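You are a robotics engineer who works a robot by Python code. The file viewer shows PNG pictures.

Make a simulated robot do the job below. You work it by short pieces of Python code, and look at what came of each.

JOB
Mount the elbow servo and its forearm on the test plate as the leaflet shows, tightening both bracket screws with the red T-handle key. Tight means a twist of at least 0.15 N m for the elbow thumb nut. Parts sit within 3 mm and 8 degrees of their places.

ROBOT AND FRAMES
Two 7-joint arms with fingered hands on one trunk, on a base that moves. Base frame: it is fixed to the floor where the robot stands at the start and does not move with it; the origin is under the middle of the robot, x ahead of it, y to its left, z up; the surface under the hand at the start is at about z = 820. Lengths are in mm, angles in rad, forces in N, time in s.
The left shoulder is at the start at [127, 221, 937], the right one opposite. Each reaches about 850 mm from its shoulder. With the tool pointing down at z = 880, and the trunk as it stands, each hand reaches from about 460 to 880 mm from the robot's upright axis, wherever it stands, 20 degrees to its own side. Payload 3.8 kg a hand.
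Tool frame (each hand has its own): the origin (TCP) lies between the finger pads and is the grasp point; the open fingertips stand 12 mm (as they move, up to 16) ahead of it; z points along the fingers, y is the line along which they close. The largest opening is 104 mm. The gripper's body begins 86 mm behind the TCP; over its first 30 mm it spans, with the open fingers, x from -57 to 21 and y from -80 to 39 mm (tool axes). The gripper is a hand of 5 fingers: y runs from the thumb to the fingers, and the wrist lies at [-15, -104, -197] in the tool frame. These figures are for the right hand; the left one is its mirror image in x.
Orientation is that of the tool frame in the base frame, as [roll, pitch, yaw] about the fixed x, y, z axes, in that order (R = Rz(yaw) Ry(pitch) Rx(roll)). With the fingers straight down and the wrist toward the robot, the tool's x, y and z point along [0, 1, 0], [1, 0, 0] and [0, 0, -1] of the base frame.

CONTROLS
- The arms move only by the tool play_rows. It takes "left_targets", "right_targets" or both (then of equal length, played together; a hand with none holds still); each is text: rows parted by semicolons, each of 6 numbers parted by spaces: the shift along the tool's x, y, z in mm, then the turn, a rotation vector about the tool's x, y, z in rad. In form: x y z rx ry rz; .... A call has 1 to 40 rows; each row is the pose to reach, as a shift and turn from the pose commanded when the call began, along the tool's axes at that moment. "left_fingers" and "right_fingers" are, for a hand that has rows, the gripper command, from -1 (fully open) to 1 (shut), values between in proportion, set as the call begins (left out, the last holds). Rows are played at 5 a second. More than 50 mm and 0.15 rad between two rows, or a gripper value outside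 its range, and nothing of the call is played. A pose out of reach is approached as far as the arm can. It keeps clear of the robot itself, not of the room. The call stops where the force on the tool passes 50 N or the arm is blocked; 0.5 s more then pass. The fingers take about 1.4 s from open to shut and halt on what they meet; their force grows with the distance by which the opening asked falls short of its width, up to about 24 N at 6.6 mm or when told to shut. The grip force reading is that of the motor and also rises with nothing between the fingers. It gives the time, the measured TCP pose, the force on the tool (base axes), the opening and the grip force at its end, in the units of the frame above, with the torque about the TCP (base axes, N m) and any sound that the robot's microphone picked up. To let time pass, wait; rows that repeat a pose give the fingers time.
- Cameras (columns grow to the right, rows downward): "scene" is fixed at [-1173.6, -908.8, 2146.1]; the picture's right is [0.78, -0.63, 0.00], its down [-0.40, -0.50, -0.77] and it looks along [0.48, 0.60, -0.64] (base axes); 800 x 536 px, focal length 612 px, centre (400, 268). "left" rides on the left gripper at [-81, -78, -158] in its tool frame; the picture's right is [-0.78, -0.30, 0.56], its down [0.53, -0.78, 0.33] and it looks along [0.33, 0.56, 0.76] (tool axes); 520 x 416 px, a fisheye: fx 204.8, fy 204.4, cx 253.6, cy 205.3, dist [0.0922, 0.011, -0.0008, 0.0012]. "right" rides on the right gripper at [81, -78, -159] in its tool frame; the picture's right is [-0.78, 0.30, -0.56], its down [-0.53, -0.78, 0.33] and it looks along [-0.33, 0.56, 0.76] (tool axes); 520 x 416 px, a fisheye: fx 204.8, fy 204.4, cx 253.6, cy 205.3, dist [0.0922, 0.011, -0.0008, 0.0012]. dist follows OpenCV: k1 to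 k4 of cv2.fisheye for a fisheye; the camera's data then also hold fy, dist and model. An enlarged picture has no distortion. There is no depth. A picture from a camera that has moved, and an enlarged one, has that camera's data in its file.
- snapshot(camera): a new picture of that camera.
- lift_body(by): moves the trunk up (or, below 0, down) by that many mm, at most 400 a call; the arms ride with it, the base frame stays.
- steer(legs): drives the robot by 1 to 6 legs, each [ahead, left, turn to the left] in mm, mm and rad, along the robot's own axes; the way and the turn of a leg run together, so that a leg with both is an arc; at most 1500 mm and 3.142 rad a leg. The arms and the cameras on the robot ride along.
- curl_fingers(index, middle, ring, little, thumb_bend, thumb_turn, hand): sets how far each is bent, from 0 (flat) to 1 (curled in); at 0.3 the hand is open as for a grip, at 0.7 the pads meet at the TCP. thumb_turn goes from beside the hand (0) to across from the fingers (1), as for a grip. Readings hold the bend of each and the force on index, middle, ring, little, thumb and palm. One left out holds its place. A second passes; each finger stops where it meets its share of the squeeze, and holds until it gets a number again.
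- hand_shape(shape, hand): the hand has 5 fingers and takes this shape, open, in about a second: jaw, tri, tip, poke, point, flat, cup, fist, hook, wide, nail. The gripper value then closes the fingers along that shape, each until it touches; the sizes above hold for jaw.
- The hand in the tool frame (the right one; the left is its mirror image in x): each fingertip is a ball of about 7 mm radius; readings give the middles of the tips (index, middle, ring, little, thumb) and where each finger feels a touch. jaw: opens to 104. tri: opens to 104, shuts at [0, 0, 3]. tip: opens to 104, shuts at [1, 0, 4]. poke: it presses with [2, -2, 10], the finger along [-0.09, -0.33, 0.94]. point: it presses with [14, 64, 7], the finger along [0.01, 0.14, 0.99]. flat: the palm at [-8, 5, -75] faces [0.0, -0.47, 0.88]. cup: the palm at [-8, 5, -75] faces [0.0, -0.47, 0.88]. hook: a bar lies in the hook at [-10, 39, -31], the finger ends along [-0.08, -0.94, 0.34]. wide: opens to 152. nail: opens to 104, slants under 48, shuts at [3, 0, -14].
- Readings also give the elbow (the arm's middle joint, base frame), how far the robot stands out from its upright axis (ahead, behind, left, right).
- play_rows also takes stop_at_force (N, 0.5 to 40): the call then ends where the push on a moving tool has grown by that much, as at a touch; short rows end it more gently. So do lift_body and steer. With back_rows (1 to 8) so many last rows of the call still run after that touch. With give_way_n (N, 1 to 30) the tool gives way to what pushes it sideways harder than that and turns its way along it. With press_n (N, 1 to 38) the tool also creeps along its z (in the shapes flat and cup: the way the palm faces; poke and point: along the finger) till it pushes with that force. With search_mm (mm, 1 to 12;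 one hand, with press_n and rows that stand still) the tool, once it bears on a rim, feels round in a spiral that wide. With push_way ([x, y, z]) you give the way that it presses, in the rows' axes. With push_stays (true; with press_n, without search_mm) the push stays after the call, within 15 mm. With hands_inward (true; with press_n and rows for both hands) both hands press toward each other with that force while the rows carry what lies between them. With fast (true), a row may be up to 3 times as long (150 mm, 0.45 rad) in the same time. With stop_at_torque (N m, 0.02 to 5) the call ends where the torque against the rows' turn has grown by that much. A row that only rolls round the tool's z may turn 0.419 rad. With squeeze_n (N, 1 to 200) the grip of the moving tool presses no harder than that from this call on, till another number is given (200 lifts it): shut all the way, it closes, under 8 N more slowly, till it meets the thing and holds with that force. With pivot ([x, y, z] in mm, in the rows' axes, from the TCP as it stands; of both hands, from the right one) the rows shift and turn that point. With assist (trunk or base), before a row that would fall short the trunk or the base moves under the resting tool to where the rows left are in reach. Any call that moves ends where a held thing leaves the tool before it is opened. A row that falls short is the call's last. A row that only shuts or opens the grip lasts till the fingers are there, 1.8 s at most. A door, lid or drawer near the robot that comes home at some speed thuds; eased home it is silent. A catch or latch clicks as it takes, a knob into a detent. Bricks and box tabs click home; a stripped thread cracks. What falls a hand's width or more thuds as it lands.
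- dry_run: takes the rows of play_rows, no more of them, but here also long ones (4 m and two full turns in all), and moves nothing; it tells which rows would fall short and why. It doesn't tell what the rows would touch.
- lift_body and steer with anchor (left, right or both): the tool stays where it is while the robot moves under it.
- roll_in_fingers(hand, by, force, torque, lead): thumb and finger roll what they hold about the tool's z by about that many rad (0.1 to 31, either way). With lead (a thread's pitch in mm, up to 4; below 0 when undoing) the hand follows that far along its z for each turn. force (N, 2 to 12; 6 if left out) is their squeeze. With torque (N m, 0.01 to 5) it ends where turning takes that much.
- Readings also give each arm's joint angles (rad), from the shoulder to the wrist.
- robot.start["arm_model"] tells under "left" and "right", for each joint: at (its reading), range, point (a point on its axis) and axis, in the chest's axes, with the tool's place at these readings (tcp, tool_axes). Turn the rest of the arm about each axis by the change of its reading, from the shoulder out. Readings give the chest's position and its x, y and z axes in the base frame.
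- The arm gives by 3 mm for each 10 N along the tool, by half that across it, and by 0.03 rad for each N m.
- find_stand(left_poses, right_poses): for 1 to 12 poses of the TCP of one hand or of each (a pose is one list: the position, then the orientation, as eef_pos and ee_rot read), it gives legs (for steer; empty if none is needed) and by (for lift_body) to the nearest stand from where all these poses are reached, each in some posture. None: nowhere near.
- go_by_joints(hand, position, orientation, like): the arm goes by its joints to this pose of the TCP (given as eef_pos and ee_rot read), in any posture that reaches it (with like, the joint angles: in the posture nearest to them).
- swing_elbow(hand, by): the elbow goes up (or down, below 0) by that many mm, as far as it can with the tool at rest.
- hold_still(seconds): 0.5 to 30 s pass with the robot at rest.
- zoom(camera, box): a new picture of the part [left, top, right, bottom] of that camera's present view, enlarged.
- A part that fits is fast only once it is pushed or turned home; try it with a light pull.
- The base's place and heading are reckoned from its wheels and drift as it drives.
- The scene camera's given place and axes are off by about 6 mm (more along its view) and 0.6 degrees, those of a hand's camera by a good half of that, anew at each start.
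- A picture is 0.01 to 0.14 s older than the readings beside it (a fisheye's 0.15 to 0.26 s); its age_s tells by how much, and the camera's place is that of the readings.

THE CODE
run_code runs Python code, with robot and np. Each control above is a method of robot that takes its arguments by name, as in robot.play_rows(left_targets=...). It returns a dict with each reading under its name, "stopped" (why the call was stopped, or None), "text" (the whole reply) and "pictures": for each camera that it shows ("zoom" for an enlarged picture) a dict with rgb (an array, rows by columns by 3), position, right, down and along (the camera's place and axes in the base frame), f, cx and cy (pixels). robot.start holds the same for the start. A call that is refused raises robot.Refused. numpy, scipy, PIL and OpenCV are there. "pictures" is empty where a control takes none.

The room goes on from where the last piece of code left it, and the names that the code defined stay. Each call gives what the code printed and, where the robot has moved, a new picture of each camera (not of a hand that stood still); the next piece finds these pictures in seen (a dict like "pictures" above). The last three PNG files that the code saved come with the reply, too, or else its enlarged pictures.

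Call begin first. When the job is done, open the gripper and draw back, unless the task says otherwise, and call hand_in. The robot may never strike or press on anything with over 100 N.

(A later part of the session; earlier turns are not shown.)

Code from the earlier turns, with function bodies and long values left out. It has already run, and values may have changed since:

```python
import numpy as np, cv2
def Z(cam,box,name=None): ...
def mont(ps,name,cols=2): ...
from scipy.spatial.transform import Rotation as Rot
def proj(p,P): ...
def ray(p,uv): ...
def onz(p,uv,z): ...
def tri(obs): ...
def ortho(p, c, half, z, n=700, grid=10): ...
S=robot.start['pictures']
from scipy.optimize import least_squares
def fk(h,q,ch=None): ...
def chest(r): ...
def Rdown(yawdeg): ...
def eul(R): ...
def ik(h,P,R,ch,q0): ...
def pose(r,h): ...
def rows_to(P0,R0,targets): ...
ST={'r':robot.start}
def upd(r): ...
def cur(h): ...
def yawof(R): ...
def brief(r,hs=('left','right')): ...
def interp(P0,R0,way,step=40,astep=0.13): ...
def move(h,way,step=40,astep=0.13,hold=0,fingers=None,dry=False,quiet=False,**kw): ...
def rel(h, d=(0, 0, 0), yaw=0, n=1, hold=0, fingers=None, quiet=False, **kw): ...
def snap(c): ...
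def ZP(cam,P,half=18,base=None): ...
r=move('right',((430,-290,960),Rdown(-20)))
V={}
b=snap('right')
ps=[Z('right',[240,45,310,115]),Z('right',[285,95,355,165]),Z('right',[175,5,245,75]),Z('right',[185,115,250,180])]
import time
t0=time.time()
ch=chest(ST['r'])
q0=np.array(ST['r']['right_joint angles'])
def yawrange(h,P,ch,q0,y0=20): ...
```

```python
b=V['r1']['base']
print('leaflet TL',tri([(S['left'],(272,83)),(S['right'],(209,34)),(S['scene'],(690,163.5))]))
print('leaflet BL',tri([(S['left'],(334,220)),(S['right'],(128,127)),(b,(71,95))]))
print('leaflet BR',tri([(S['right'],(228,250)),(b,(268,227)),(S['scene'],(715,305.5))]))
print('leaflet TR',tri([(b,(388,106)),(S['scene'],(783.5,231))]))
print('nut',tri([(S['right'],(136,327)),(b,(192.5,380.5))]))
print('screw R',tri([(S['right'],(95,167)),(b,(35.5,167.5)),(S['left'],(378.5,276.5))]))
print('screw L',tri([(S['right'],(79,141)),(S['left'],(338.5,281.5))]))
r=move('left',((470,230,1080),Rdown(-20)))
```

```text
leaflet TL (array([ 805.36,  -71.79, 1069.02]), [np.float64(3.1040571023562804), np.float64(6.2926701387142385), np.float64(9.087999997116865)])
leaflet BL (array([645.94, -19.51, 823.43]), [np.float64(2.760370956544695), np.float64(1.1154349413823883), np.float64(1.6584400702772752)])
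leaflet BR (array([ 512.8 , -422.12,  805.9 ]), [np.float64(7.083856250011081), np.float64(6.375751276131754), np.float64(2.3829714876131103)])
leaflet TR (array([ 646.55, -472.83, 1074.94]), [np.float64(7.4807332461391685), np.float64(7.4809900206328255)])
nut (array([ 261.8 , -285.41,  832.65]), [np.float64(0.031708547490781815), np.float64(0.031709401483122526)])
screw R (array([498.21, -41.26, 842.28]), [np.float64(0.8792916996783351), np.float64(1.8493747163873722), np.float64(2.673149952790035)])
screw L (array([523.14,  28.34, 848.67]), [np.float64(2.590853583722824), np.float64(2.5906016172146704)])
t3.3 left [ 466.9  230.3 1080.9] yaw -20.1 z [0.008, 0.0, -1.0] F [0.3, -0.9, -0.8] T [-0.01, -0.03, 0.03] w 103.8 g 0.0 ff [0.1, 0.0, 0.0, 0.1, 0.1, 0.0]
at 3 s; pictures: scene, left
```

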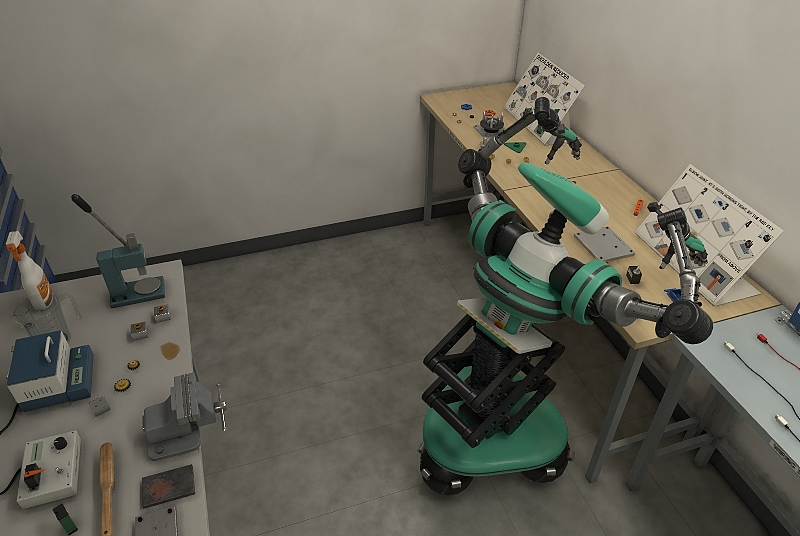

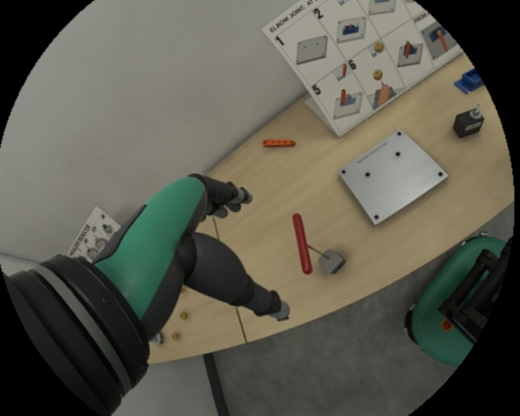

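```python
BL=np.array([646,-19.5,823.]); e1=np.array([-0.333,-0.943,0]); e2=np.array([159,-56,246.]); e2-=e1*(e1@e2); e2/=np.linalg.norm(e2); nl=np.cross(e1,e2)
def onplane(p,uv,P0,n):
    d=ray(p,uv); return p['position']+d*((P0-p['position'])@n)/(d@n)
U=np.array([np.cos(np.radians(-19.5)),np.sin(np.radians(-19.5)),0]); Vv=np.array([-U[1],U[0],0])
TG={}
for k,uv in dict(d5=(89,57),d6=(160,62),d3=(255,32),d4=(331,79),frm=(280,148),ni=(203,92),n6=(165,107)).items():
    TG[k]=dict(P=onplane(b,uv,BL,nl),a=e1,b=e2,h=16)
TG['nut']=dict(P=np.array([261.8,-285.4,831.]),a=-Vv,b=U,h=10)
TG['sv']=dict(P=onz(V['r1']['sv'],(200,190),860),a=-Vv,b=U,h=20)
TG['txt']=dict(P=np.array([545,-22,835.]),a=-Vv,b=U,h=20)
for k in TG: print(k,TG[k]['P'])
CV=[]
def collect(h):
    b=snap(h); d=dict(h=h,base=b,z={}); d['tcp'],d['R']=cur(h)
    for k,t in TG.items():
        uv=proj(b,t['P']); rr=np.hypot(uv[0]-b['cx'],uv[1]-b['cy'])
        if rr>215 or not(25<uv[0]<495 and 25<uv[1]<391): continue
        if np.linalg.norm(t['P']-b['position'])>650: continue
        d['z'][k]=ZP(h,t['P'],22,b)
    CV.append(d); return d
t0=time.time()
collect('right'); print(time.time()-t0)
for P,y in [((440,-280,960),-70),((440,-280,960),-100),((430,-280,960),30),((400,-250,960),80),((400,-260,960),125)]:
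    P0,R0=cur('right')
    move('right',(P,Rdown(y)),hold=2); d=collect('right'); print(list(d['z']))
print(time.time()-t0)
def patch(p,t,n=160,sc=1.0):
    s=np.linspace(-t['h']*sc,t['h']*sc,n); A,B=np.meshgrid(s,-s)
    P=t['P']+A[...,None]*t['a']+B[...,None]*t['b']; uv=proj(p,P).astype(np.float32)
    return cv2.remap(p['rgb'],uv[...,0],uv[...,1],cv2.INTER_CUBIC)
def sheet(views,name):
    ims=[]
    for d in views:
        for k in TG: ims.append(patch(d['z'][k],TG[k],120,1.3) if k in d['z'] else np.zeros((120,120,3),np.uint8))
    mont(ims,name,len(TG))
sheet(CV,'a.png')
```

```text
d5 [682.59 -36.39 881.56]
d6 [ 674.03 -149.38  924.68]
d3 [ 706.93 -251.19 1019.42]
d4 [ 677.09 -378.61 1040.28]
frm [ 601.47 -362.6   928.43]
ni [ 647.74 -223.95  924.74]
n6 [ 632.26 -180.89  882.52]
nut [ 261.8 -285.4  831. ]
sv [ 425.1  -157.91  860.  ]
txt [545. -22. 835.]
6.924744606018066
t5.4 right [ 438.8 -281.4  958.6] yaw -70.6 z [0.002, -0.002, -1.0] F [0.3, 0.4, 0.8] T [-0.03, 0.0, 0.03] w 103.7 g 0.1 ff [0.1, 0.0, 0.0, 0.0, 0.1, 0.1]
['frm', 'ni', 'n6', 'nut', 'sv']
t6.8 right [ 439.6 -279.5  963. ] yaw -99.6 z [0.003, -0.002, -1.0] F [1.1, 0.3, 0.1] T [-0.02, -0.01, 0.02] w 103.7 g 0.0 ff [0.1, 0.1, 0.0, 0.0, 0.0, 0.0]
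['frm', 'nut', 'sv']
t10.9 right [ 430.6 -280.2  959.2] yaw 30.0 z [-0.003, -0.0, -1.0] F [-0.4, -0.2, 0.0] T [0.0, -0.02, 0.01] w 103.7 g 0.1 ff [0.1, 0.0, 0.0, 0.0, 0.1, 0.0]
['d5', 'd6', 'd3', 'd4', 'frm', 'ni', 'n6', 'nut', 'sv', 'txt']
t12.8 right [ 401.  -249.9  960.8] yaw 79.8 z [-0.0, -0.001, -1.0] F [-0.2, -0.4, 0.2] T [-0.01, -0.02, 0.0] w 103.7 g 0.0 ff [0.0, 0.1, 0.1, 0.0, 0.0, 0.1]
['d5', 'd6', 'd3', 'frm', 'ni', 'n6', 'nut', 'sv', 'txt']
t14.9 right [ 399.6 -259.5  958.4] yaw 125.2 z [0.003, 0.003, -1.0] F [-0.2, -0.1, 1.3] T [0.0, 0.01, 0.03] w 103.7 g 0.1 ff [0.0, 0.0, 0.0, 0.0, 0.0, 0.0]
['d5', 'd6', 'ni', 'n6', 'nut', 'sv', 'txt']
49.61471247673035
at 15 s; pictures: scene, right, a.png
```

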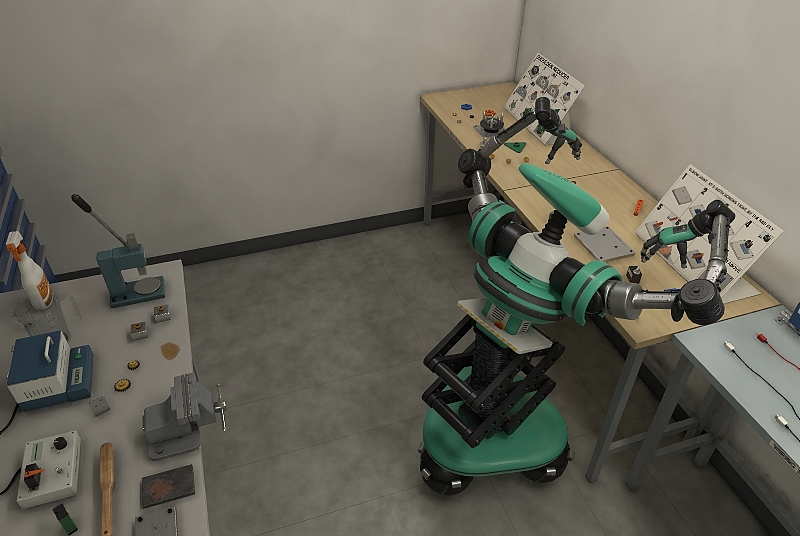

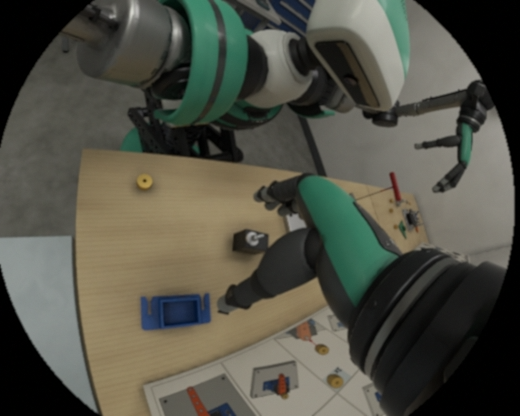

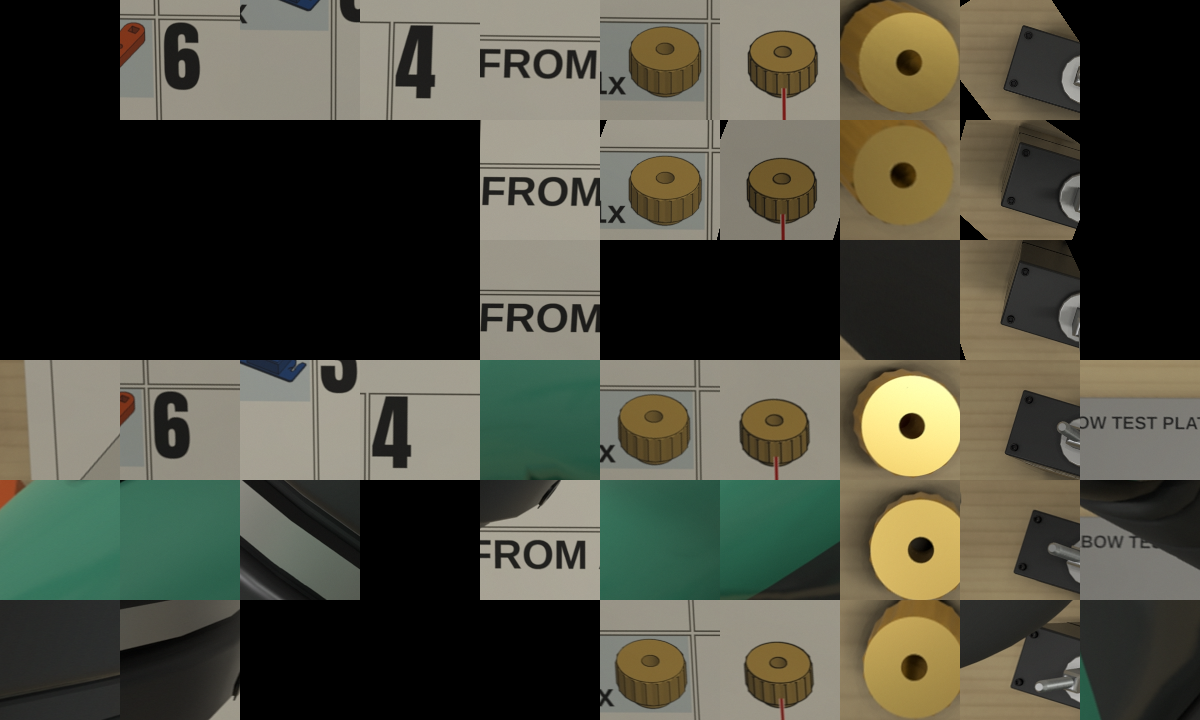

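```python
CAL={'left':np.zeros(6),'right':np.zeros(6)}
def corr(p,h=None,R=None,c=None):
    h=h or p['cam']; R=p['R'] if R is None else R; c=CAL[h] if c is None else c
    q=dict(p); dR=R@Rot.from_rotvec(c[3:]).as_matrix()@R.T
    q['position']=p['position']+R@c[:3]
    for k in ('right','down','along'): q[k]=dR@p[k]
    q['corr']=True
    return q
def gray(im): return cv2.cvtColor(im,cv2.COLOR_RGB2GRAY).astype(np.float32)
def match(ref,img):
    r=cv2.matchTemplate(img,ref,cv2.TM_CCOEFF_NORMED); _,m,_,(x,y)=cv2.minMaxLoc(r)
    if not(0<x<r.shape[1]-1 and 0<y<r.shape[0]-1): return None,0
    dx=(r[y,x-1]-r[y,x+1])/(2*(r[y,x-1]-2*r[y,x]+r[y,x+1])); dy=(r[y-1,x]-r[y+1,x])/(2*(r[y-1,x]-2*r[y,x]+r[y+1,x]))
    return np.array([x+dx-(r.shape[1]-1)/2,y+dy-(r.shape[0]-1)/2]),m
def pat(p,P,a,b,half,res=0.15):
    n=int(round(half/res)); s=np.arange(-n,n+1)*res; A,B=np.meshgrid(s,-s)
    uv=proj(p,P+A[...,None]*a+B[...,None]*b).astype(np.float32)
    return cv2.remap(p['rgb'],uv[...,0],uv[...,1],cv2.INTER_CUBIC,borderMode=cv2.BORDER_REPLICATE)
# features: (zoom key, offset in plane, half size, ref view)
FE={'d6':('d6',(0,0),12,0),'d4':('d4',(0,0),12,0),'frm':('frm',(0,0),12,0),'ni':('ni',(0,0),13,0),'n6':('n6',(0,0),12,0),
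    'nut':('nut',(1.9,-0.5),4.5,0),'sv1':('sv',(3,10.5),4,0),'sv2':('sv',(-2.5,-10.5),4,0),'txt':('txt',(-5,0),8,3)}
FP={k:TG[v[0]]['P']+v[1][0]*TG[v[0]]['a']+v[1][1]*TG[v[0]]['b'] for k,v in FE.items()}
def observe(views,FE,FP,srch=7,thr=0.75):
    obs=[]
    for k,(zk,_,hs,ri) in FE.items():
        t=TG[zk]; ref=gray(pat(corr(CV[ri]['z'][zk]),FP[k],t['a'],t['b'],hs))
        for i in views:
            if zk not in CV[i]['z']: continue
            p=corr(CV[i]['z'][zk]); d,m=match(ref,gray(pat(p,FP[k],t['a'],t['b'],hs+srch)))
            if m>thr:
                X=FP[k]+d[0]*.15*t['a']-d[1]*.15*t['b']; obs.append((k,i,zk,proj(p,X),m))
    return obs
def BA(obs,FP,hands):
    ks=[k for k in FP if sum(o[0]==k for o in obs)>=2]; obs=[o for o in obs if o[0] in ks]
    def f(x):
        c={h:x[6*j:6*j+6]*np.array([1,1,1,.001,.001,.001]) for j,h in enumerate(hands)}; n0=6*len(hands); r=[]
        for k,i,zk,uv,m in obs:
            p=CV[i]['z'][zk]; p=corr(p,c=c.get(p['cam'])); X=x[n0+3*ks.index(k):n0+3*ks.index(k)+3]
            r.append(np.cross(X-p['position'],ray(p,uv)))
        return np.r_[np.concatenate(r),np.concatenate([np.r_[x[6*j:6*j+3]/3*.3,x[6*j+3:6*j+6]/6*.3] for j in range(len(hands))])]
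    x0=np.r_[np.concatenate([CAL[h]*np.array([1,1,1,1e3,1e3,1e3]) for h in hands]),np.concatenate([FP[k] for k in ks])]
    s=least_squares(f,x0,loss='soft_l1',f_scale=0.5)
    for j,h in enumerate(hands): CAL[h]=s.x[6*j:6*j+6]*np.array([1,1,1,.001,.001,.001]); print(h,s.x[6*j:6*j+6])
    for j,k in enumerate(ks): FP[k]=s.x[6*len(hands)+3*j:6*len(hands)+3*j+3]
    res=np.linalg.norm(s.fun[:3*len(obs)].reshape(-1,3),axis=1)
    print([(o[0],o[1],round(float(o[4]),2),round(float(e),2)) for o,e in zip(obs,res)])
    cov=np.linalg.inv(s.jac.T@s.jac)*0.3**2; print('sd',np.sqrt(np.diag(cov))[:6*len(hands)])
for it in range(2):
    obs=observe(range(6),FE,FP,thr=0.7); BA(obs,FP,['right'])
print(FP)
```

```text
right [  0.44  -1.68   0.13  -1.41 -11.8  -22.74]
[('d6', 0, 1.0, 1.34), ('d6', 3, 0.99, 1.04), ('frm', 0, 1.0, 1.86), ('frm', 1, 0.99, 0.15), ('frm', 2, 0.97, 0.58), ('frm', 4, 0.95, 0.8), ('ni', 0, 1.0, 1.07), ('ni', 1, 0.97, 0.35), ('ni', 3, 0.98, 1.61), ('ni', 5, 0.9, 0.41), ('n6', 0, 1.0, 0.8), ('n6', 1, 0.96, 0.2), ('n6', 3, 0.99, 1.8), ('n6', 5, 0.9, 0.51), ('nut', 0, 1.0, 0.25), ('nut', 1, 0.98, 0.21), ('nut', 3, 0.98, 0.11), ('nut', 4, 0.96, 0.86), ('nut', 5, 0.97, 0.84), ('sv1', 0, 1.0, 0.91), ('sv1', 1, 0.87, 1.12), ('sv1', 3, 0.96, 0.51), ('sv1', 4, 0.95, 0.74), ('sv1', 5, 0.79, 7.01), ('sv2', 0, 1.0, 0.88), ('sv2', 1, 0.9, 0.31), ('sv2', 2, 0.89, 0.57), ('sv2', 3, 0.91, 0.8), ('sv2', 4, 0.85, 0.67), ('sv2', 5, 0.82, 1.61)]
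sd [0.78 0.82 3.   1.57 1.64 6.41]
right [  0.71  -2.06   0.05  -1.53 -11.73 -24.11]
[('d6', 0, 1.0, 1.37), ('d6', 3, 0.99, 1.05), ('frm', 0, 1.0, 1.82), ('frm', 1, 0.98, 0.16), ('frm', 2, 0.96, 0.58), ('frm', 4, 0.99, 0.78), ('ni', 0, 1.0, 0.97), ('ni', 1, 0.92, 0.32), ('ni', 3, 0.98, 1.76), ('ni', 5, 0.93, 0.4), ('n6', 0, 1.0, 0.72), ('n6', 1, 0.94, 0.16), ('n6', 3, 0.98, 1.93), ('n6', 5, 0.93, 0.46), ('nut', 0, 1.0, 0.2), ('nut', 1, 0.98, 0.19), ('nut', 3, 0.98, 0.09), ('nut', 4, 0.96, 0.84), ('nut', 5, 0.97, 0.8), ('sv1', 0, 1.0, 1.06), ('sv1', 1, 0.88, 0.66), ('sv1', 2, 0.81, 0.63), ('sv1', 3, 0.96, 0.42), ('sv1', 4, 0.94, 0.78), ('sv1', 5, 0.89, 5.95), ('sv2', 0, 1.0, 0.82), ('sv2', 1, 0.92, 0.36), ('sv2', 2, 0.92, 0.47), ('sv2', 3, 0.93, 0.9), ('sv2', 4, 0.91, 0.66), ('sv2', 5, 0.89, 1.59)]
sd [0.75 0.79 3.   1.52 1.6  6.  ]
{'d6': array([ 649.96, -145.62,  934.55]), 'd4': array([ 677.09, -378.61, 1040.28]), 'frm': array([ 596.8 , -351.72,  931.85]), 'ni': array([ 637.92, -215.91,  929.33]), 'n6': array([ 624.41, -175.2 ,  886.2 ]), 'nut': array([ 261.2, -291.6,  832.6]), 'sv1': array([ 430.59, -162.87,  856.88]), 'sv2': array([ 413.38, -150.97,  856.85]), 'txt': array([546.67, -17.29, 835.  ])}
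at 15 s; pictures: none, as the robot has not moved
```

```python
def BA(obs,FP,hands,sp=0.7,sr=2.5):
    ks=[k for k in FP if sum(o[0]==k for o in obs)>=2]; obs=[o for o in obs if o[0] in ks]
    vs=sorted(set(o[1] for o in obs)); n0=6*len(hands); n1=n0+3*len(ks); sc=np.array([1,1,1,.001,.001,.001])
    pre=[(CV[i]['z'][zk],ray(CV[i]['z'][zk],uv)) for k,i,zk,uv,m in obs]
    def f(x):
        r=[]; M={}
        for j,i in enumerate(vs):
            d=CV[i]; R=d['R']; c=x[6*hands.index(d['h']):][:6]*sc if d['h'] in hands else CAL[d['h']]; e=x[n1+6*j:n1+6*j+6]*sc
            dR=R@Rot.from_rotvec(c[3:]).as_matrix()@R.T; E=Rot.from_rotvec(e[3:]).as_matrix()
            C=d['base']['position']+R@c[:3]; M[i]=(d['tcp']+E@(C-d['tcp'])+e[:3],E@dR)
        for (k,i,zk,uv,m),(p,dd) in zip(obs,pre):
            X=x[n0+3*ks.index(k):][:3]; r.append(np.cross(X-M[i][0],M[i][1]@dd)/0.2)
        return np.r_[np.concatenate(r),x[:n0]/np.tile([2,2,2,4,4,4],len(hands)),x[n1:]/np.tile([sp]*3+[sr]*3,len(vs))]
    x0=np.r_[np.zeros(n0),np.concatenate([FP[k] for k in ks]),np.zeros(6*len(vs))]
    s=least_squares(f,x0,loss='soft_l1',f_scale=2,max_nfev=25)
    for j,h in enumerate(hands): CAL[h]=s.x[6*j:6*j+6]*sc; print(h,s.x[6*j:6*j+6])
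    for j,k in enumerate(ks): FP[k]=s.x[n0+3*j:n0+3*j+3]
    res=np.linalg.norm(s.fun[:3*len(obs)].reshape(-1,3),axis=1)*.2
    print('res',np.round(res,2)); print('views\n',s.x[n1:].reshape(-1,6))
    print('sd',np.sqrt(np.diag(np.linalg.inv(s.jac.T@s.jac)))[:n0])
obsR=[o for o in obs if not(o[1]==5 and o[0].startswith('sv'))]
BA(obsR,FP,['right']); print(FP)
bl=snap('left')
print('key ends',tri([(S['left'],(233,329)),(bl,(297,217))]),tri([(S['left'],(224,370)),(bl,(308,270))]))
print('holder',tri([(S['left'],(272,341)),(bl,(333,258.5))]))
mont([ZP('left',(465,205,900),45,bl),ZP('left',(523,33,838),14,bl)],'a.png')
```

```text
right [ 1.47  1.06  0.04  2.18 -8.82 -1.65]
res [0.04 0.04 0.09 0.03 0.04 0.09 0.03 0.01 0.03 0.   0.02 0.02 0.05 0.01 0.1  0.07 0.06 0.06 0.04 0.1  0.06 0.17 0.07 0.07 0.1  0.04 0.09 0.06 0.09]
views
 [[ 0.05  0.75 -0.81  0.84  2.47  1.1 ]
 [-0.23  0.12 -0.08 -0.03  0.11  0.41]
 [ 0.08 -0.57 -0.44 -0.97  0.47  0.42]
 [-0.3  -0.7   0.58  0.29 -0.31 -5.06]
 [ 0.46  0.84  0.99  0.08 -2.94  0.61]
 [-0.06 -0.35 -0.15 -0.59 -0.29  1.44]]
sd [1.37 1.12 2.   1.74 2.14 3.98]
{'d6': array([ 663.21, -149.37,  927.6 ]), 'd4': array([ 677.09, -378.61, 1040.28]), 'frm': array([ 594.03, -354.35,  932.78]), 'ni': array([ 639.02, -220.87,  928.59]), 'n6': array([ 626.93, -179.67,  884.88]), 'nut': array([ 260.57, -287.9 ,  831.31]), 'sv1': array([ 433.5 , -163.4 ,  857.33]), 'sv2': array([ 416.24, -151.04,  857.15]), 'txt': array([546.67, -17.29, 835.  ])}
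key ends (array([504.88, 190.38, 985.54]), [np.float64(2.0914654252256737), np.float64(2.0916720810290297)]) (array([443.76, 231.77, 985.62]), [np.float64(0.9576134246721958), np.float64(0.9577255777829369)])
holder (array([462.9 , 209.2 , 851.91]), [np.float64(1.5937125867030657), np.float64(1.593920554577851)])
at 15 s; pictures: a.png
```

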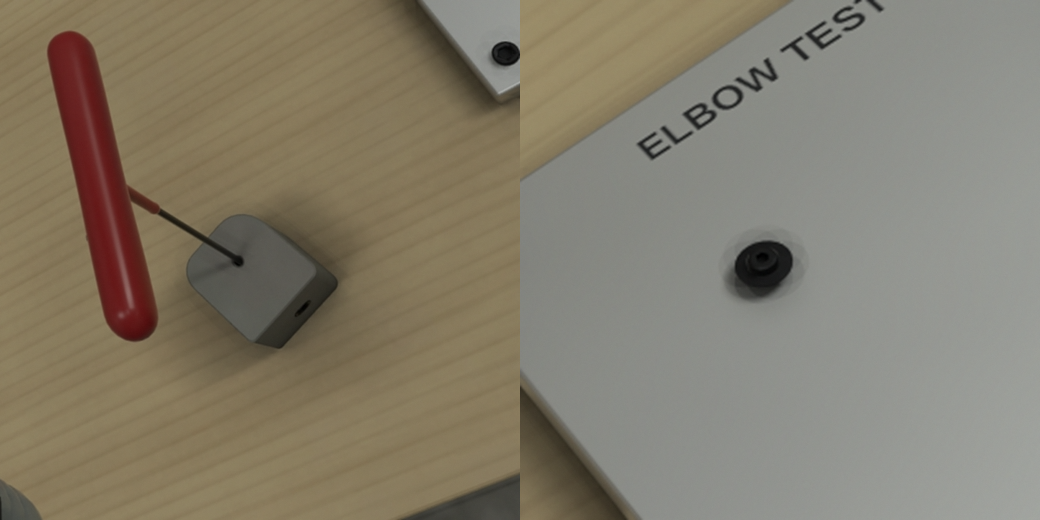

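```python
def ZC(cam,P,half=20,base=None):
    b=base or snap(cam)
    if cam!='scene' and not b.get('corr'): b=corr(b,cam,cur(cam)[1])
    z=ZP(cam,P,half,b)
    return corr(z) if cam!='scene' else z
def lab(p,step=50):
    im=np.ascontiguousarray(p['rgb'] if isinstance(p,dict) else p).copy()
    for t in range(0,im.shape[1],step): cv2.line(im,(t,0),(t,6),(255,255,0),1); cv2.putText(im,str(t),(t+2,16),0,0.33,(255,255,0),1)
    for t in range(step,im.shape[0],step): cv2.line(im,(0,t),(6,t),(255,255,0),1); cv2.putText(im,str(t),(8,t+3),0,0.33,(255,255,0),1)
    return im
b1=corr(V['r1']['br']); b2=ZC('right',(448,-320,830),42)
mont([b1,b2],'a.png')
mont([ortho(b1,(448,-320),65,823),ortho(b2,(448,-320),65,823)],'b.png')
```

```text
at 15 s; pictures: a.png, b.png
```

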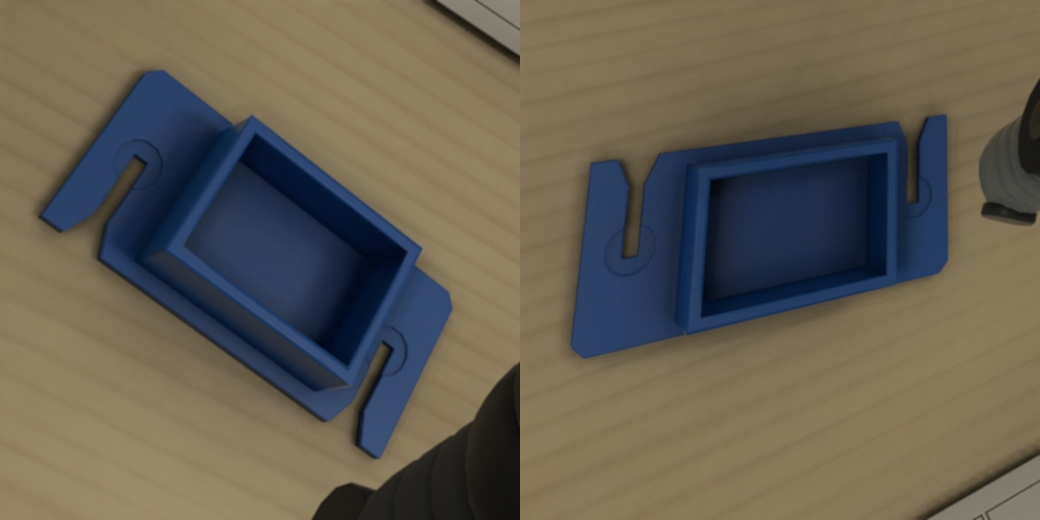

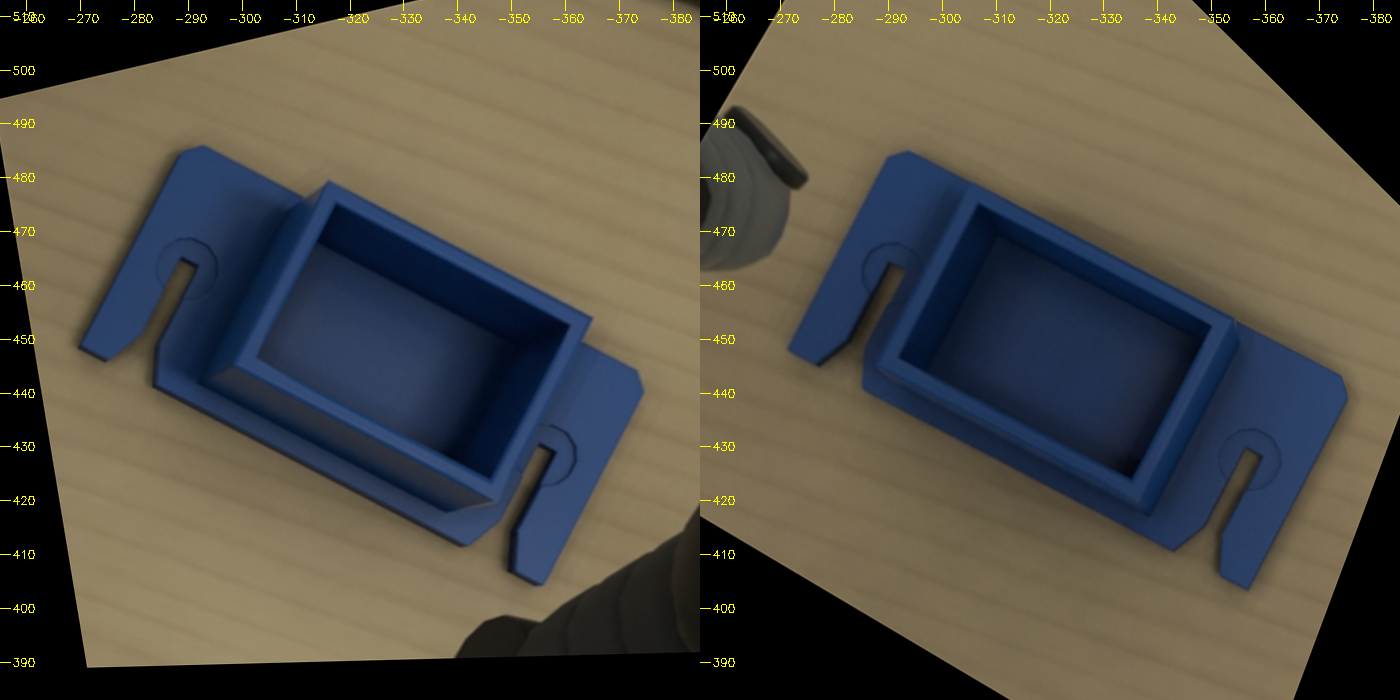

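```python
pts={'iFL':((253,133),(366,276)),'iFR':((408,252),(181,317)),'iNR':((348,366),(190,180)),'iNL':((185,246),(366,153)),
'sL1':((134,156),(397,202)),'sL2':((146,164),(387,203)),'sR1':((384,342),(119,255)),'sR2':((393,349),(102,258))}
Q={}
for k,(a,c) in pts.items():
    Q[k],e=tri([(b1,a),(b2,c)]); print(k,Q[k],np.round(e,2))
cb=np.mean([Q[k] for k in ('iFL','iFR','iNR','iNL')],0); print('centre',cb)
print('inner',np.linalg.norm(Q['iFL']-Q['iFR']),np.linalg.norm(Q['iNL']-Q['iNR']),np.linalg.norm(Q['iFL']-Q['iNL']),np.linalg.norm(Q['iFR']-Q['iNR']))
sl=(Q['sL1']+Q['sL2'])/2; sr=(Q['sR1']+Q['sR2'])/2; d=sl-sr; print('slots',np.linalg.norm(d),np.degrees(np.arctan2(d[1],d[0]))-90,(sl+sr)/2)
P0,R0=cur('right')
way=[((447,-321,920),Rdown(y)) for y in (60,0,-60,-117)]+[((447,-321,838),Rdown(-117)),((440,-300,930),Rdown(-117))]+[((440,-300,930),Rdown(y)) for y in (-60,0,70)]+[((460,-150,930),Rdown(70)),((480,5,900),Rdown(70)),((480,5,852),Rdown(70)),((512,-5,852),Rdown(70))]
print(robot.dry_run(right_targets=rows_to(P0,R0,way[:7]))['text'])
print(robot.dry_run(right_targets=rows_to(P0,R0,way[8:]))['text'])
```

```text
iFL [ 470.37 -310.13  838.4 ] [0.07 0.07]
iFR [ 448.3  -351.11  840.06] [0.32 0.32]
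iNR [ 421.56 -337.27  839.75] [0.33 0.33]
iNL [ 442.86 -296.55  839.5 ] [0.23 0.23]
sL1 [ 465.35 -289.59  820.12] [0.18 0.18]
sL2 [ 463.68 -292.41  820.65] [0.34 0.34]
sR1 [ 430.27 -355.94  822.46] [0.13 0.13]
sR2 [ 428.89 -359.25  821.14] [0.31 0.31]
centre [ 445.77 -323.76  839.43]
inner 46.57567334343725 45.95153757281048 30.704335450925512 30.11305515229084
slots 75.21476515076537 -27.68182796966672 [ 447.05 -324.3   821.09]
right hand would fall short: row 3, 4, 5, 6, 7 (row 3: joint 2, 6, 7 at its end (1 is at the shoulder); short by 2.0 mm and 1.85 rad; another posture of the arm reaches the last pose; with assist the robot looks for a place from which the rows are in reach)
right fingertips at the last pose, as now bent (base frame): [[473.0, -348.0, 927.0], [459.0, -357.0, 927.0], [444.0, -366.0, 931.0], [430.0, -371.0, 950.0], [409.0, -249.0, 929.0]]
every row is in reach
right fingertips at the last pose, as now bent (base frame): [[525.0, 51.0, 849.0], [542.0, 46.0, 848.0], [558.0, 40.0, 852.0], [571.0, 33.0, 871.0], [491.0, -61.0, 850.0]]
at 15 s; pictures: scene
```

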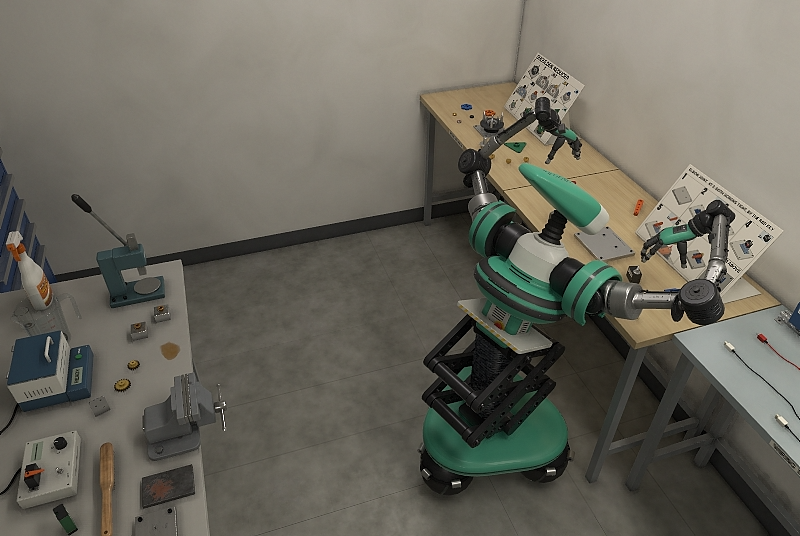

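```python
move('right',((440,-300,950),Rdown(20)))
move('right',((440,-300,950),Rdown(-80)))
FT={}
for shp in ('tip','nail','jaw','tri'):
    upd(robot.hand_shape(shape=shp,hand='right'))
    for g in (-1,-0.5,-0.25,0,0.25,0.5,0.75,1):
        r=rel('right',hold=2,fingers=g,quiet=True)
        FT[shp,g]=(r['right_grip_width'],np.array(r['right_fingertips']))
        print(shp,g,r['right_grip_width'],r['right_fingertips'],r['right_gripper_force'])
```

```text
t18.4 right [ 439.1 -299.7  950.8] yaw 19.7 z [0.003, -0.0, -1.0] F [0.4, -0.5, -0.4] T [-0.01, 0.02, 0.0] w 103.7 g 0.1 ff [0.1, 0.1, 0.0, 0.0, 0.0, 0.0]
t21.6 right [ 440.  -300.8  949.3] yaw -80.1 z [-0.006, 0.002, -1.0] F [0.0, -0.4, 0.2] T [0.0, 0.02, -0.01] w 103.7 g 0.0 ff [0.0, 0.0, 0.0, 0.0, 0.0, 0.0]
tip -1 98.3 [[0.5, 57.8, 2.3], [-9.2, -3.4, -47.2], [-24.9, -6.9, -54.6], [-36.4, -9.6, -62.0], [-0.3, -59.6, 2.5]] 0.0
tip -0.5 78.7 [[-0.4, 45.4, 3.9], [-9.2, -3.4, -47.2], [-25.2, -7.4, -55.7], [-35.0, -7.7, -62.0], [-0.5, -47.3, 2.8]] 0.1
tip -0.25 66.1 [[-0.3, 39.2, 3.5], [-9.2, -5.0, -46.6], [-25.2, -7.4, -55.7], [-35.0, -7.7, -62.0], [0.2, -40.3, 2.8]] 0.0
tip 0 51.0 [[-0.3, 33.2, 4.5], [-9.2, -5.0, -46.6], [-25.3, -7.5, -53.9], [-35.0, -7.7, -62.0], [-0.3, -34.2, 2.9]] 0.1
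tip 0.25 38.4 [[-0.8, 26.6, 4.5], [-9.2, -5.0, -46.6], [-25.3, -7.5, -53.9], [-37.4, -7.9, -61.8], [0.0, -27.5, 3.1]] 0.1
tip 0.5 24.7 [[-0.5, 18.9, 4.3], [-9.2, -5.0, -46.6], [-25.3, -7.5, -53.9], [-36.5, -7.9, -62.0], [1.0, -19.8, 3.8]] 0.0
tip 0.75 14.8 [[0.6, 12.4, 3.9], [-9.2, -5.0, -46.6], [-24.6, -6.5, -56.7], [-37.0, -7.9, -62.1], [0.4, -15.3, 2.3]] 0.0
tip 1 0.0 [[2.8, 2.8, 4.4], [-8.5, -3.2, -52.3], [-24.1, -6.7, -60.4], [-36.4, -8.3, -66.1], [-3.0, -5.1, 1.6]] 23.7
nail -1 94.7 [[0.5, 54.2, 3.1], [-8.8, -4.2, -46.3], [-24.1, -7.7, -55.0], [-38.0, -7.5, -61.9], [0.1, -59.7, 2.0]] 0.1
nail -0.5 76.2 [[-0.3, 46.2, 3.8], [-8.8, -4.2, -46.3], [-24.6, -6.8, -55.1], [-37.2, -8.5, -61.7], [-0.6, -45.7, 2.3]] 0.1
nail -0.25 64.8 [[0.0, 39.3, -0.7], [-8.8, -4.2, -46.3], [-24.6, -6.8, -55.1], [-35.8, -8.0, -62.1], [-1.2, -40.2, -1.4]] 0.1
nail 0 52.0 [[-0.1, 31.8, -11.0], [-8.8, -4.2, -46.3], [-25.3, -6.9, -56.5], [-36.4, -7.6, -63.2], [0.7, -32.9, -12.7]] 0.1
nail 0.25 39.1 [[1.5, 25.4, -12.7], [-8.8, -4.2, -46.3], [-24.7, -7.6, -55.0], [-36.0, -8.6, -61.7], [1.4, -27.2, -15.6]] 0.1
nail 0.5 25.1 [[2.0, 20.2, -14.0], [-8.8, -4.2, -46.3], [-24.7, -7.6, -55.0], [-37.2, -8.5, -61.2], [2.2, -20.8, -14.9]] 0.0
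nail 0.75 12.9 [[3.0, 13.5, -14.0], [-8.8, -4.2, -46.3], [-24.6, -7.5, -56.8], [-37.1, -7.7, -61.7], [2.4, -14.7, -14.1]] 0.0
nail 1 0.1 [[4.0, 3.1, -14.0], [-8.7, -3.9, -51.0], [-25.1, -7.2, -60.0], [-35.1, -8.9, -64.4], [2.5, -5.9, -15.2]] 24.3
jaw -1 101.8 [[6.4, 58.5, 2.9], [-11.5, 57.5, 4.1], [-28.0, 59.0, -0.4], [-43.0, 54.5, -18.1], [0.0, -59.3, 2.0]] 0.0
jaw -0.5 76.9 [[5.4, 45.7, 4.4], [-10.7, 46.4, 4.3], [-28.6, 46.8, 0.4], [-41.6, 47.4, -14.0], [0.3, -47.2, 2.3]] 0.1
jaw -0.25 64.7 [[5.4, 39.7, 3.5], [-10.7, 39.5, 4.0], [-27.4, 41.0, 0.7], [-41.9, 42.3, -12.0], [-0.2, -39.3, 3.1]] 0.0
jaw 0 51.0 [[5.9, 32.1, 4.5], [-11.3, 32.9, 4.4], [-27.2, 34.2, -0.1], [-43.1, 35.7, -12.8], [0.2, -32.7, 2.9]] 0.1
jaw 0.25 39.9 [[5.0, 25.9, 4.0], [-11.1, 26.5, 3.9], [-27.1, 27.3, 0.4], [-43.4, 29.3, -11.6], [-0.3, -27.0, 1.8]] 0.0
jaw 0.5 24.3 [[6.4, 20.2, 3.4], [-11.0, 20.2, 4.4], [-27.3, 20.7, -0.3], [-42.6, 23.2, -12.3], [0.3, -20.4, 3.8]] 0.0
jaw 0.75 13.1 [[5.8, 13.2, 3.6], [-11.5, 14.0, 4.3], [-26.2, 14.7, -0.3], [-43.5, 16.5, -12.0], [-0.3, -15.1, 3.0]] 0.0
jaw 1 0.0 [[6.6, 1.0, 4.2], [-11.2, 4.9, 4.5], [-27.0, 3.6, -0.2], [-43.0, 5.1, -11.8], [-1.9, -0.5, 1.3]] 24.0
tri -1 102.0 [[9.0, 59.0, 3.3], [-9.0, 58.7, 3.7], [-24.9, -7.5, -55.1], [-36.0, -8.4, -61.2], [0.2, -58.9, 2.5]] 0.0
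tri -0.5 75.5 [[8.2, 45.2, 4.3], [-8.5, 46.7, 3.7], [-25.3, -6.4, -55.7], [-36.8, -8.2, -61.9], [-0.4, -45.7, 3.0]] 0.0
tri -0.25 63.6 [[8.5, 39.8, 4.3], [-9.0, 39.9, 3.5], [-25.3, -6.4, -55.7], [-36.8, -8.2, -61.9], [0.2, -40.3, 3.3]] 0.0
tri 0 51.2 [[7.7, 33.0, 4.5], [-8.4, 33.6, 3.6], [-24.9, -7.1, -54.4], [-36.1, -8.2, -61.6], [0.6, -33.1, 2.7]] 0.1
tri 0.25 39.5 [[8.7, 27.4, 3.9], [-9.2, 25.6, 4.2], [-24.9, -7.1, -54.4], [-36.5, -8.8, -62.5], [0.5, -26.4, 2.4]] 0.1
tri 0.5 25.1 [[8.4, 20.2, 4.2], [-9.5, 20.0, 4.4], [-24.9, -7.1, -54.4], [-36.7, -8.6, -62.4], [-0.5, -20.5, 3.0]] 0.1
tri 0.75 12.3 [[7.6, 13.5, 3.4], [-9.0, 13.8, 4.3], [-24.9, -6.8, -56.1], [-37.1, -7.3, -61.4], [0.0, -14.3, 2.7]] 0.0
tri 1 0.1 [[8.0, 4.1, 3.6], [-10.9, 2.1, 2.4], [-25.2, -6.5, -61.0], [-35.5, -7.8, -67.4], [-0.1, 1.6, 1.0]] 23.9
at 68 s; pictures: scene, right
```

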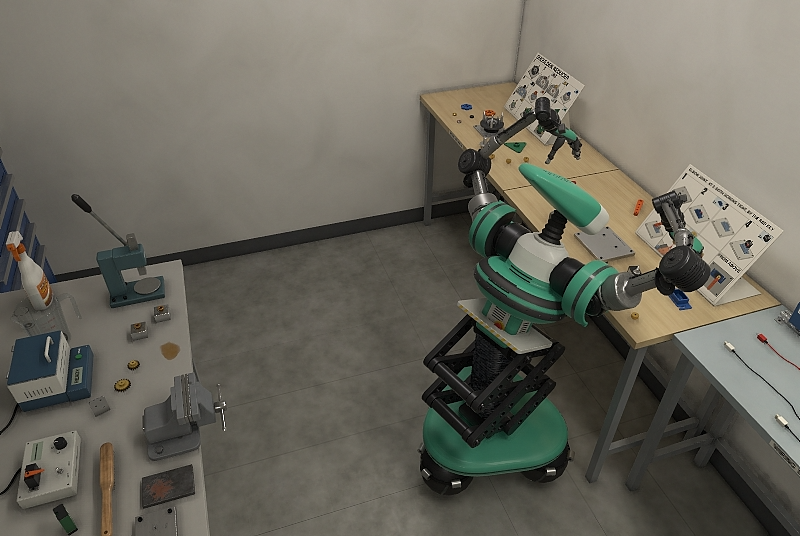

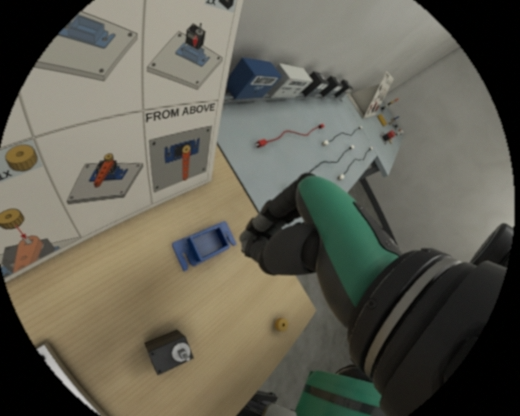

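```python
move('right',((446,-323.5,910),Rdown(-117.7)),fingers=-0.5,hold=1)
r=move('right',((446,-323.5,868),Rdown(-117.7)),step=15,hold=2)
print(r['right_joint angles'],r['right_elbow'])
b3=ZC('right',(446,-323.5,835),65)
def draw(p,pts,col=(255,255,0),r=3):
    im=np.ascontiguousarray(p['rgb']).copy() 
    for P in pts:
        u,v=proj(p,P); cv2.circle(im,(int(round(u)),int(round(v))),r,col,1)
    q=dict(p); q['rgb']=im; return q
def tips(h,r=None):
    r=r or ST['r']; P,R=pose(r,h); return [P+R@np.array(t) for t in r[h+'_fingertips']]
mont([draw(draw(b3,[Q[k] for k in Q]),tips('right'),(255,0,0)),Z('scene',[650,265,720,320])],'a.png')
```

```text
t69.8 right [ 444.6 -323.8  910.4] yaw -117.8 z [-0.003, -0.004, -1.0] F [0.8, 0.2, 0.4] T [-0.02, -0.02, 0.03] w 80.3 g 0.0 ff [0.1, 0.0, 0.1, 0.1, 0.0, 0.0]
t70.9 right [ 447.6 -323.5  869.6] yaw -117.6 z [-0.002, -0.001, -1.0] F [-0.1, 0.0, -0.3] T [0.03, -0.01, 0.01] w 80.3 g 0.1 ff [0.0, 0.0, 0.0, 0.0, 0.1, 0.1]
[0.15, 2.447, 0.433, 2.028, 2.082, -1.836, 2.709] [217.1, -396.5, 1151.0]
at 71 s; pictures: scene, right, a.png
```

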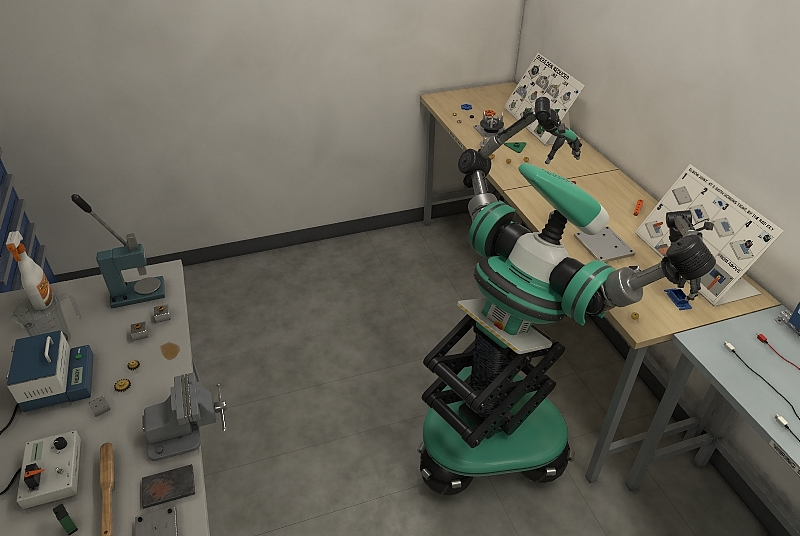

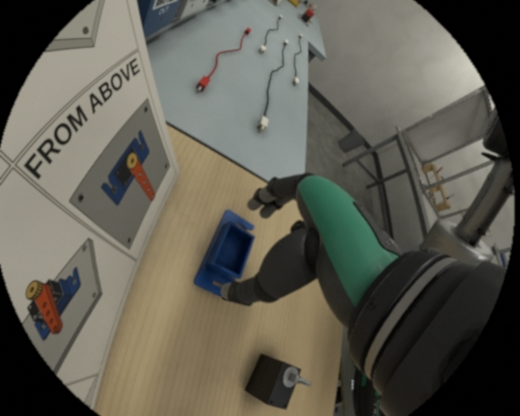

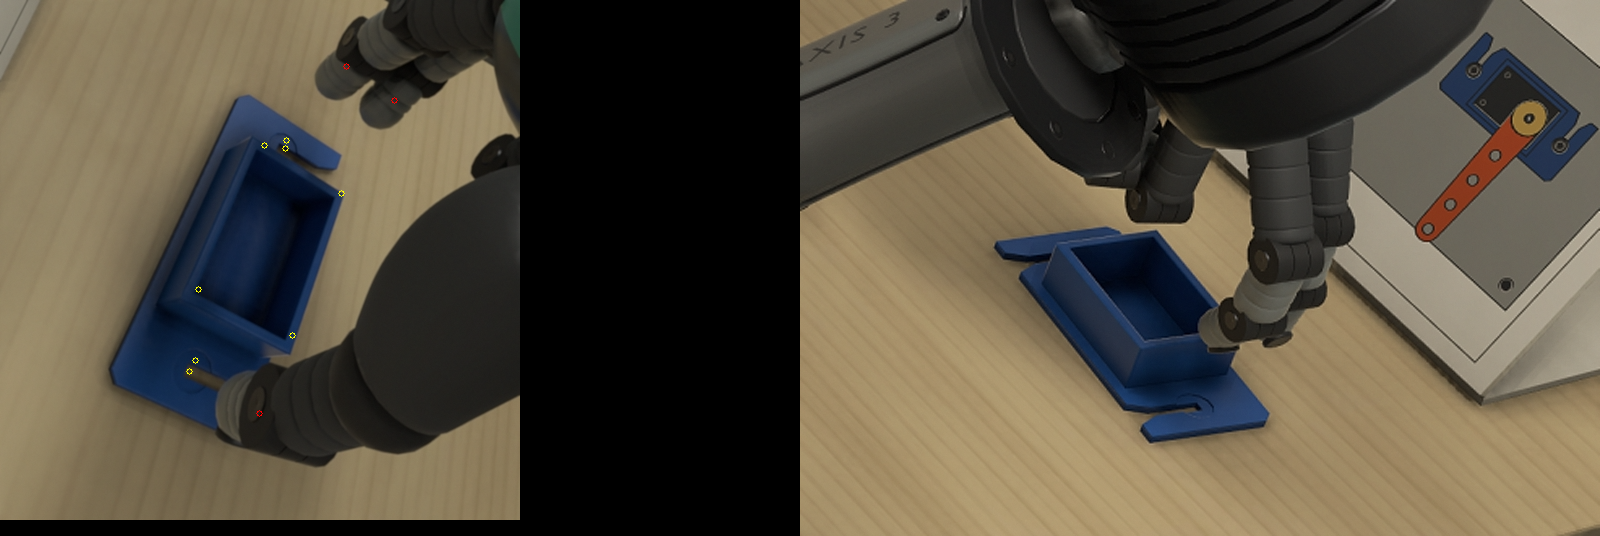

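```python
CMD={h:cur(h) for h in ('left','right')}
CMD['right']=(np.array([446.8,-323.6,869.0]),Rdown(-117.7))
def meas(h): return pose(ST['r'],h)
def blend(h,k):
    P,R=CMD[h]; Pm,Rm=meas(h)
    CMD[h]=(P+k*(Pm-P),R@Rot.from_rotvec(k*Rot.from_matrix(R.T@Rm).as_rotvec()).as_matrix())
def play(h,T,fingers=None,quiet=False,k=0.0,**kw):
    P0,R0=CMD[h]; assert len(T)<=40,len(T)
    a={h+'_targets':rows_to(P0,R0,T)}
    if fingers is not None: a[h+'_fingers']=fingers
    r=upd(robot.play_rows(**a,**kw))
    CMD[h]=(np.array(T[-1][0],float),T[-1][1])
    Pm,Rm=meas(h); e=Pm-CMD[h][0]; er=Rot.from_matrix(Rm@CMD[h][1].T).as_rotvec()
    if r.get('stopped') or 'press_n' in kw or 'give_way_n' in kw or np.linalg.norm(e)>6 or np.linalg.norm(er)>0.04: blend(h,1)
    elif k: blend(h,k)
    if not quiet:
        brief(r,(h,)); print('   err',e,np.round(er*1000,1))
        extra=[l for l in r['text'].split('\n') if not l.startswith(('time_s','left_','right_','trunk','robot x','stands','chest')) and 'joints allow' not in l]
        if extra: print('   ',extra)
    return r
def move(h,way,step=40,astep=0.13,hold=0,dry=False,**kw):
    if isinstance(way,tuple): way=[way]
    P0,R0=CMD[h]; T=interp(P0,R0,way,step,astep); T+=[T[-1]]*hold
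    if dry:
        print(robot.dry_run(**{h+'_targets':rows_to(P0,R0,T)})['text'].split('\n')[0]); return
    if 'k' not in kw and (np.linalg.norm(T[-1][0]-P0)>30 or np.linalg.norm(Rot.from_matrix(R0.T@T[-1][1]).as_rotvec())>0.3): kw['k']=0.3
    return play(h,T,**kw)
def Rz(a): return Rot.from_euler('z',a,degrees=True).as_matrix()
def rel(h,d=(0,0,0),yaw=0,n=1,hold=0,**kw):
    P0,R0=CMD[h]; T=[(P0+np.array(d,float)*i/n,Rz(yaw*i/n)@R0) for i in range(1,n+1)]; T+=[T[-1]]*hold
    return play(h,T,**kw)
r=move('right',((446,-323.7,838.5),Rdown(-117.7)),step=6,hold=1,stop_at_force=5,k=0)
mont([ZC('right',(446,-323.5,835),65),Z('scene',[650,265,720,320])],'a.png')
```

```text
t72.8 right [ 445.7 -322.7  837.8] yaw -117.6 z [-0.003, -0.0, -1.0] F [-0.6, 0.1, 0.7] T [-0.02, -0.01, 0.01] w 80.3 g 0.1 ff [0.1, 0.1, 0.0, 0.0, 0.0, 0.0]
   err [-0.3  1.  -0.7] [-0.   3.4  2.5]
at 73 s; pictures: scene, right, a.png
```

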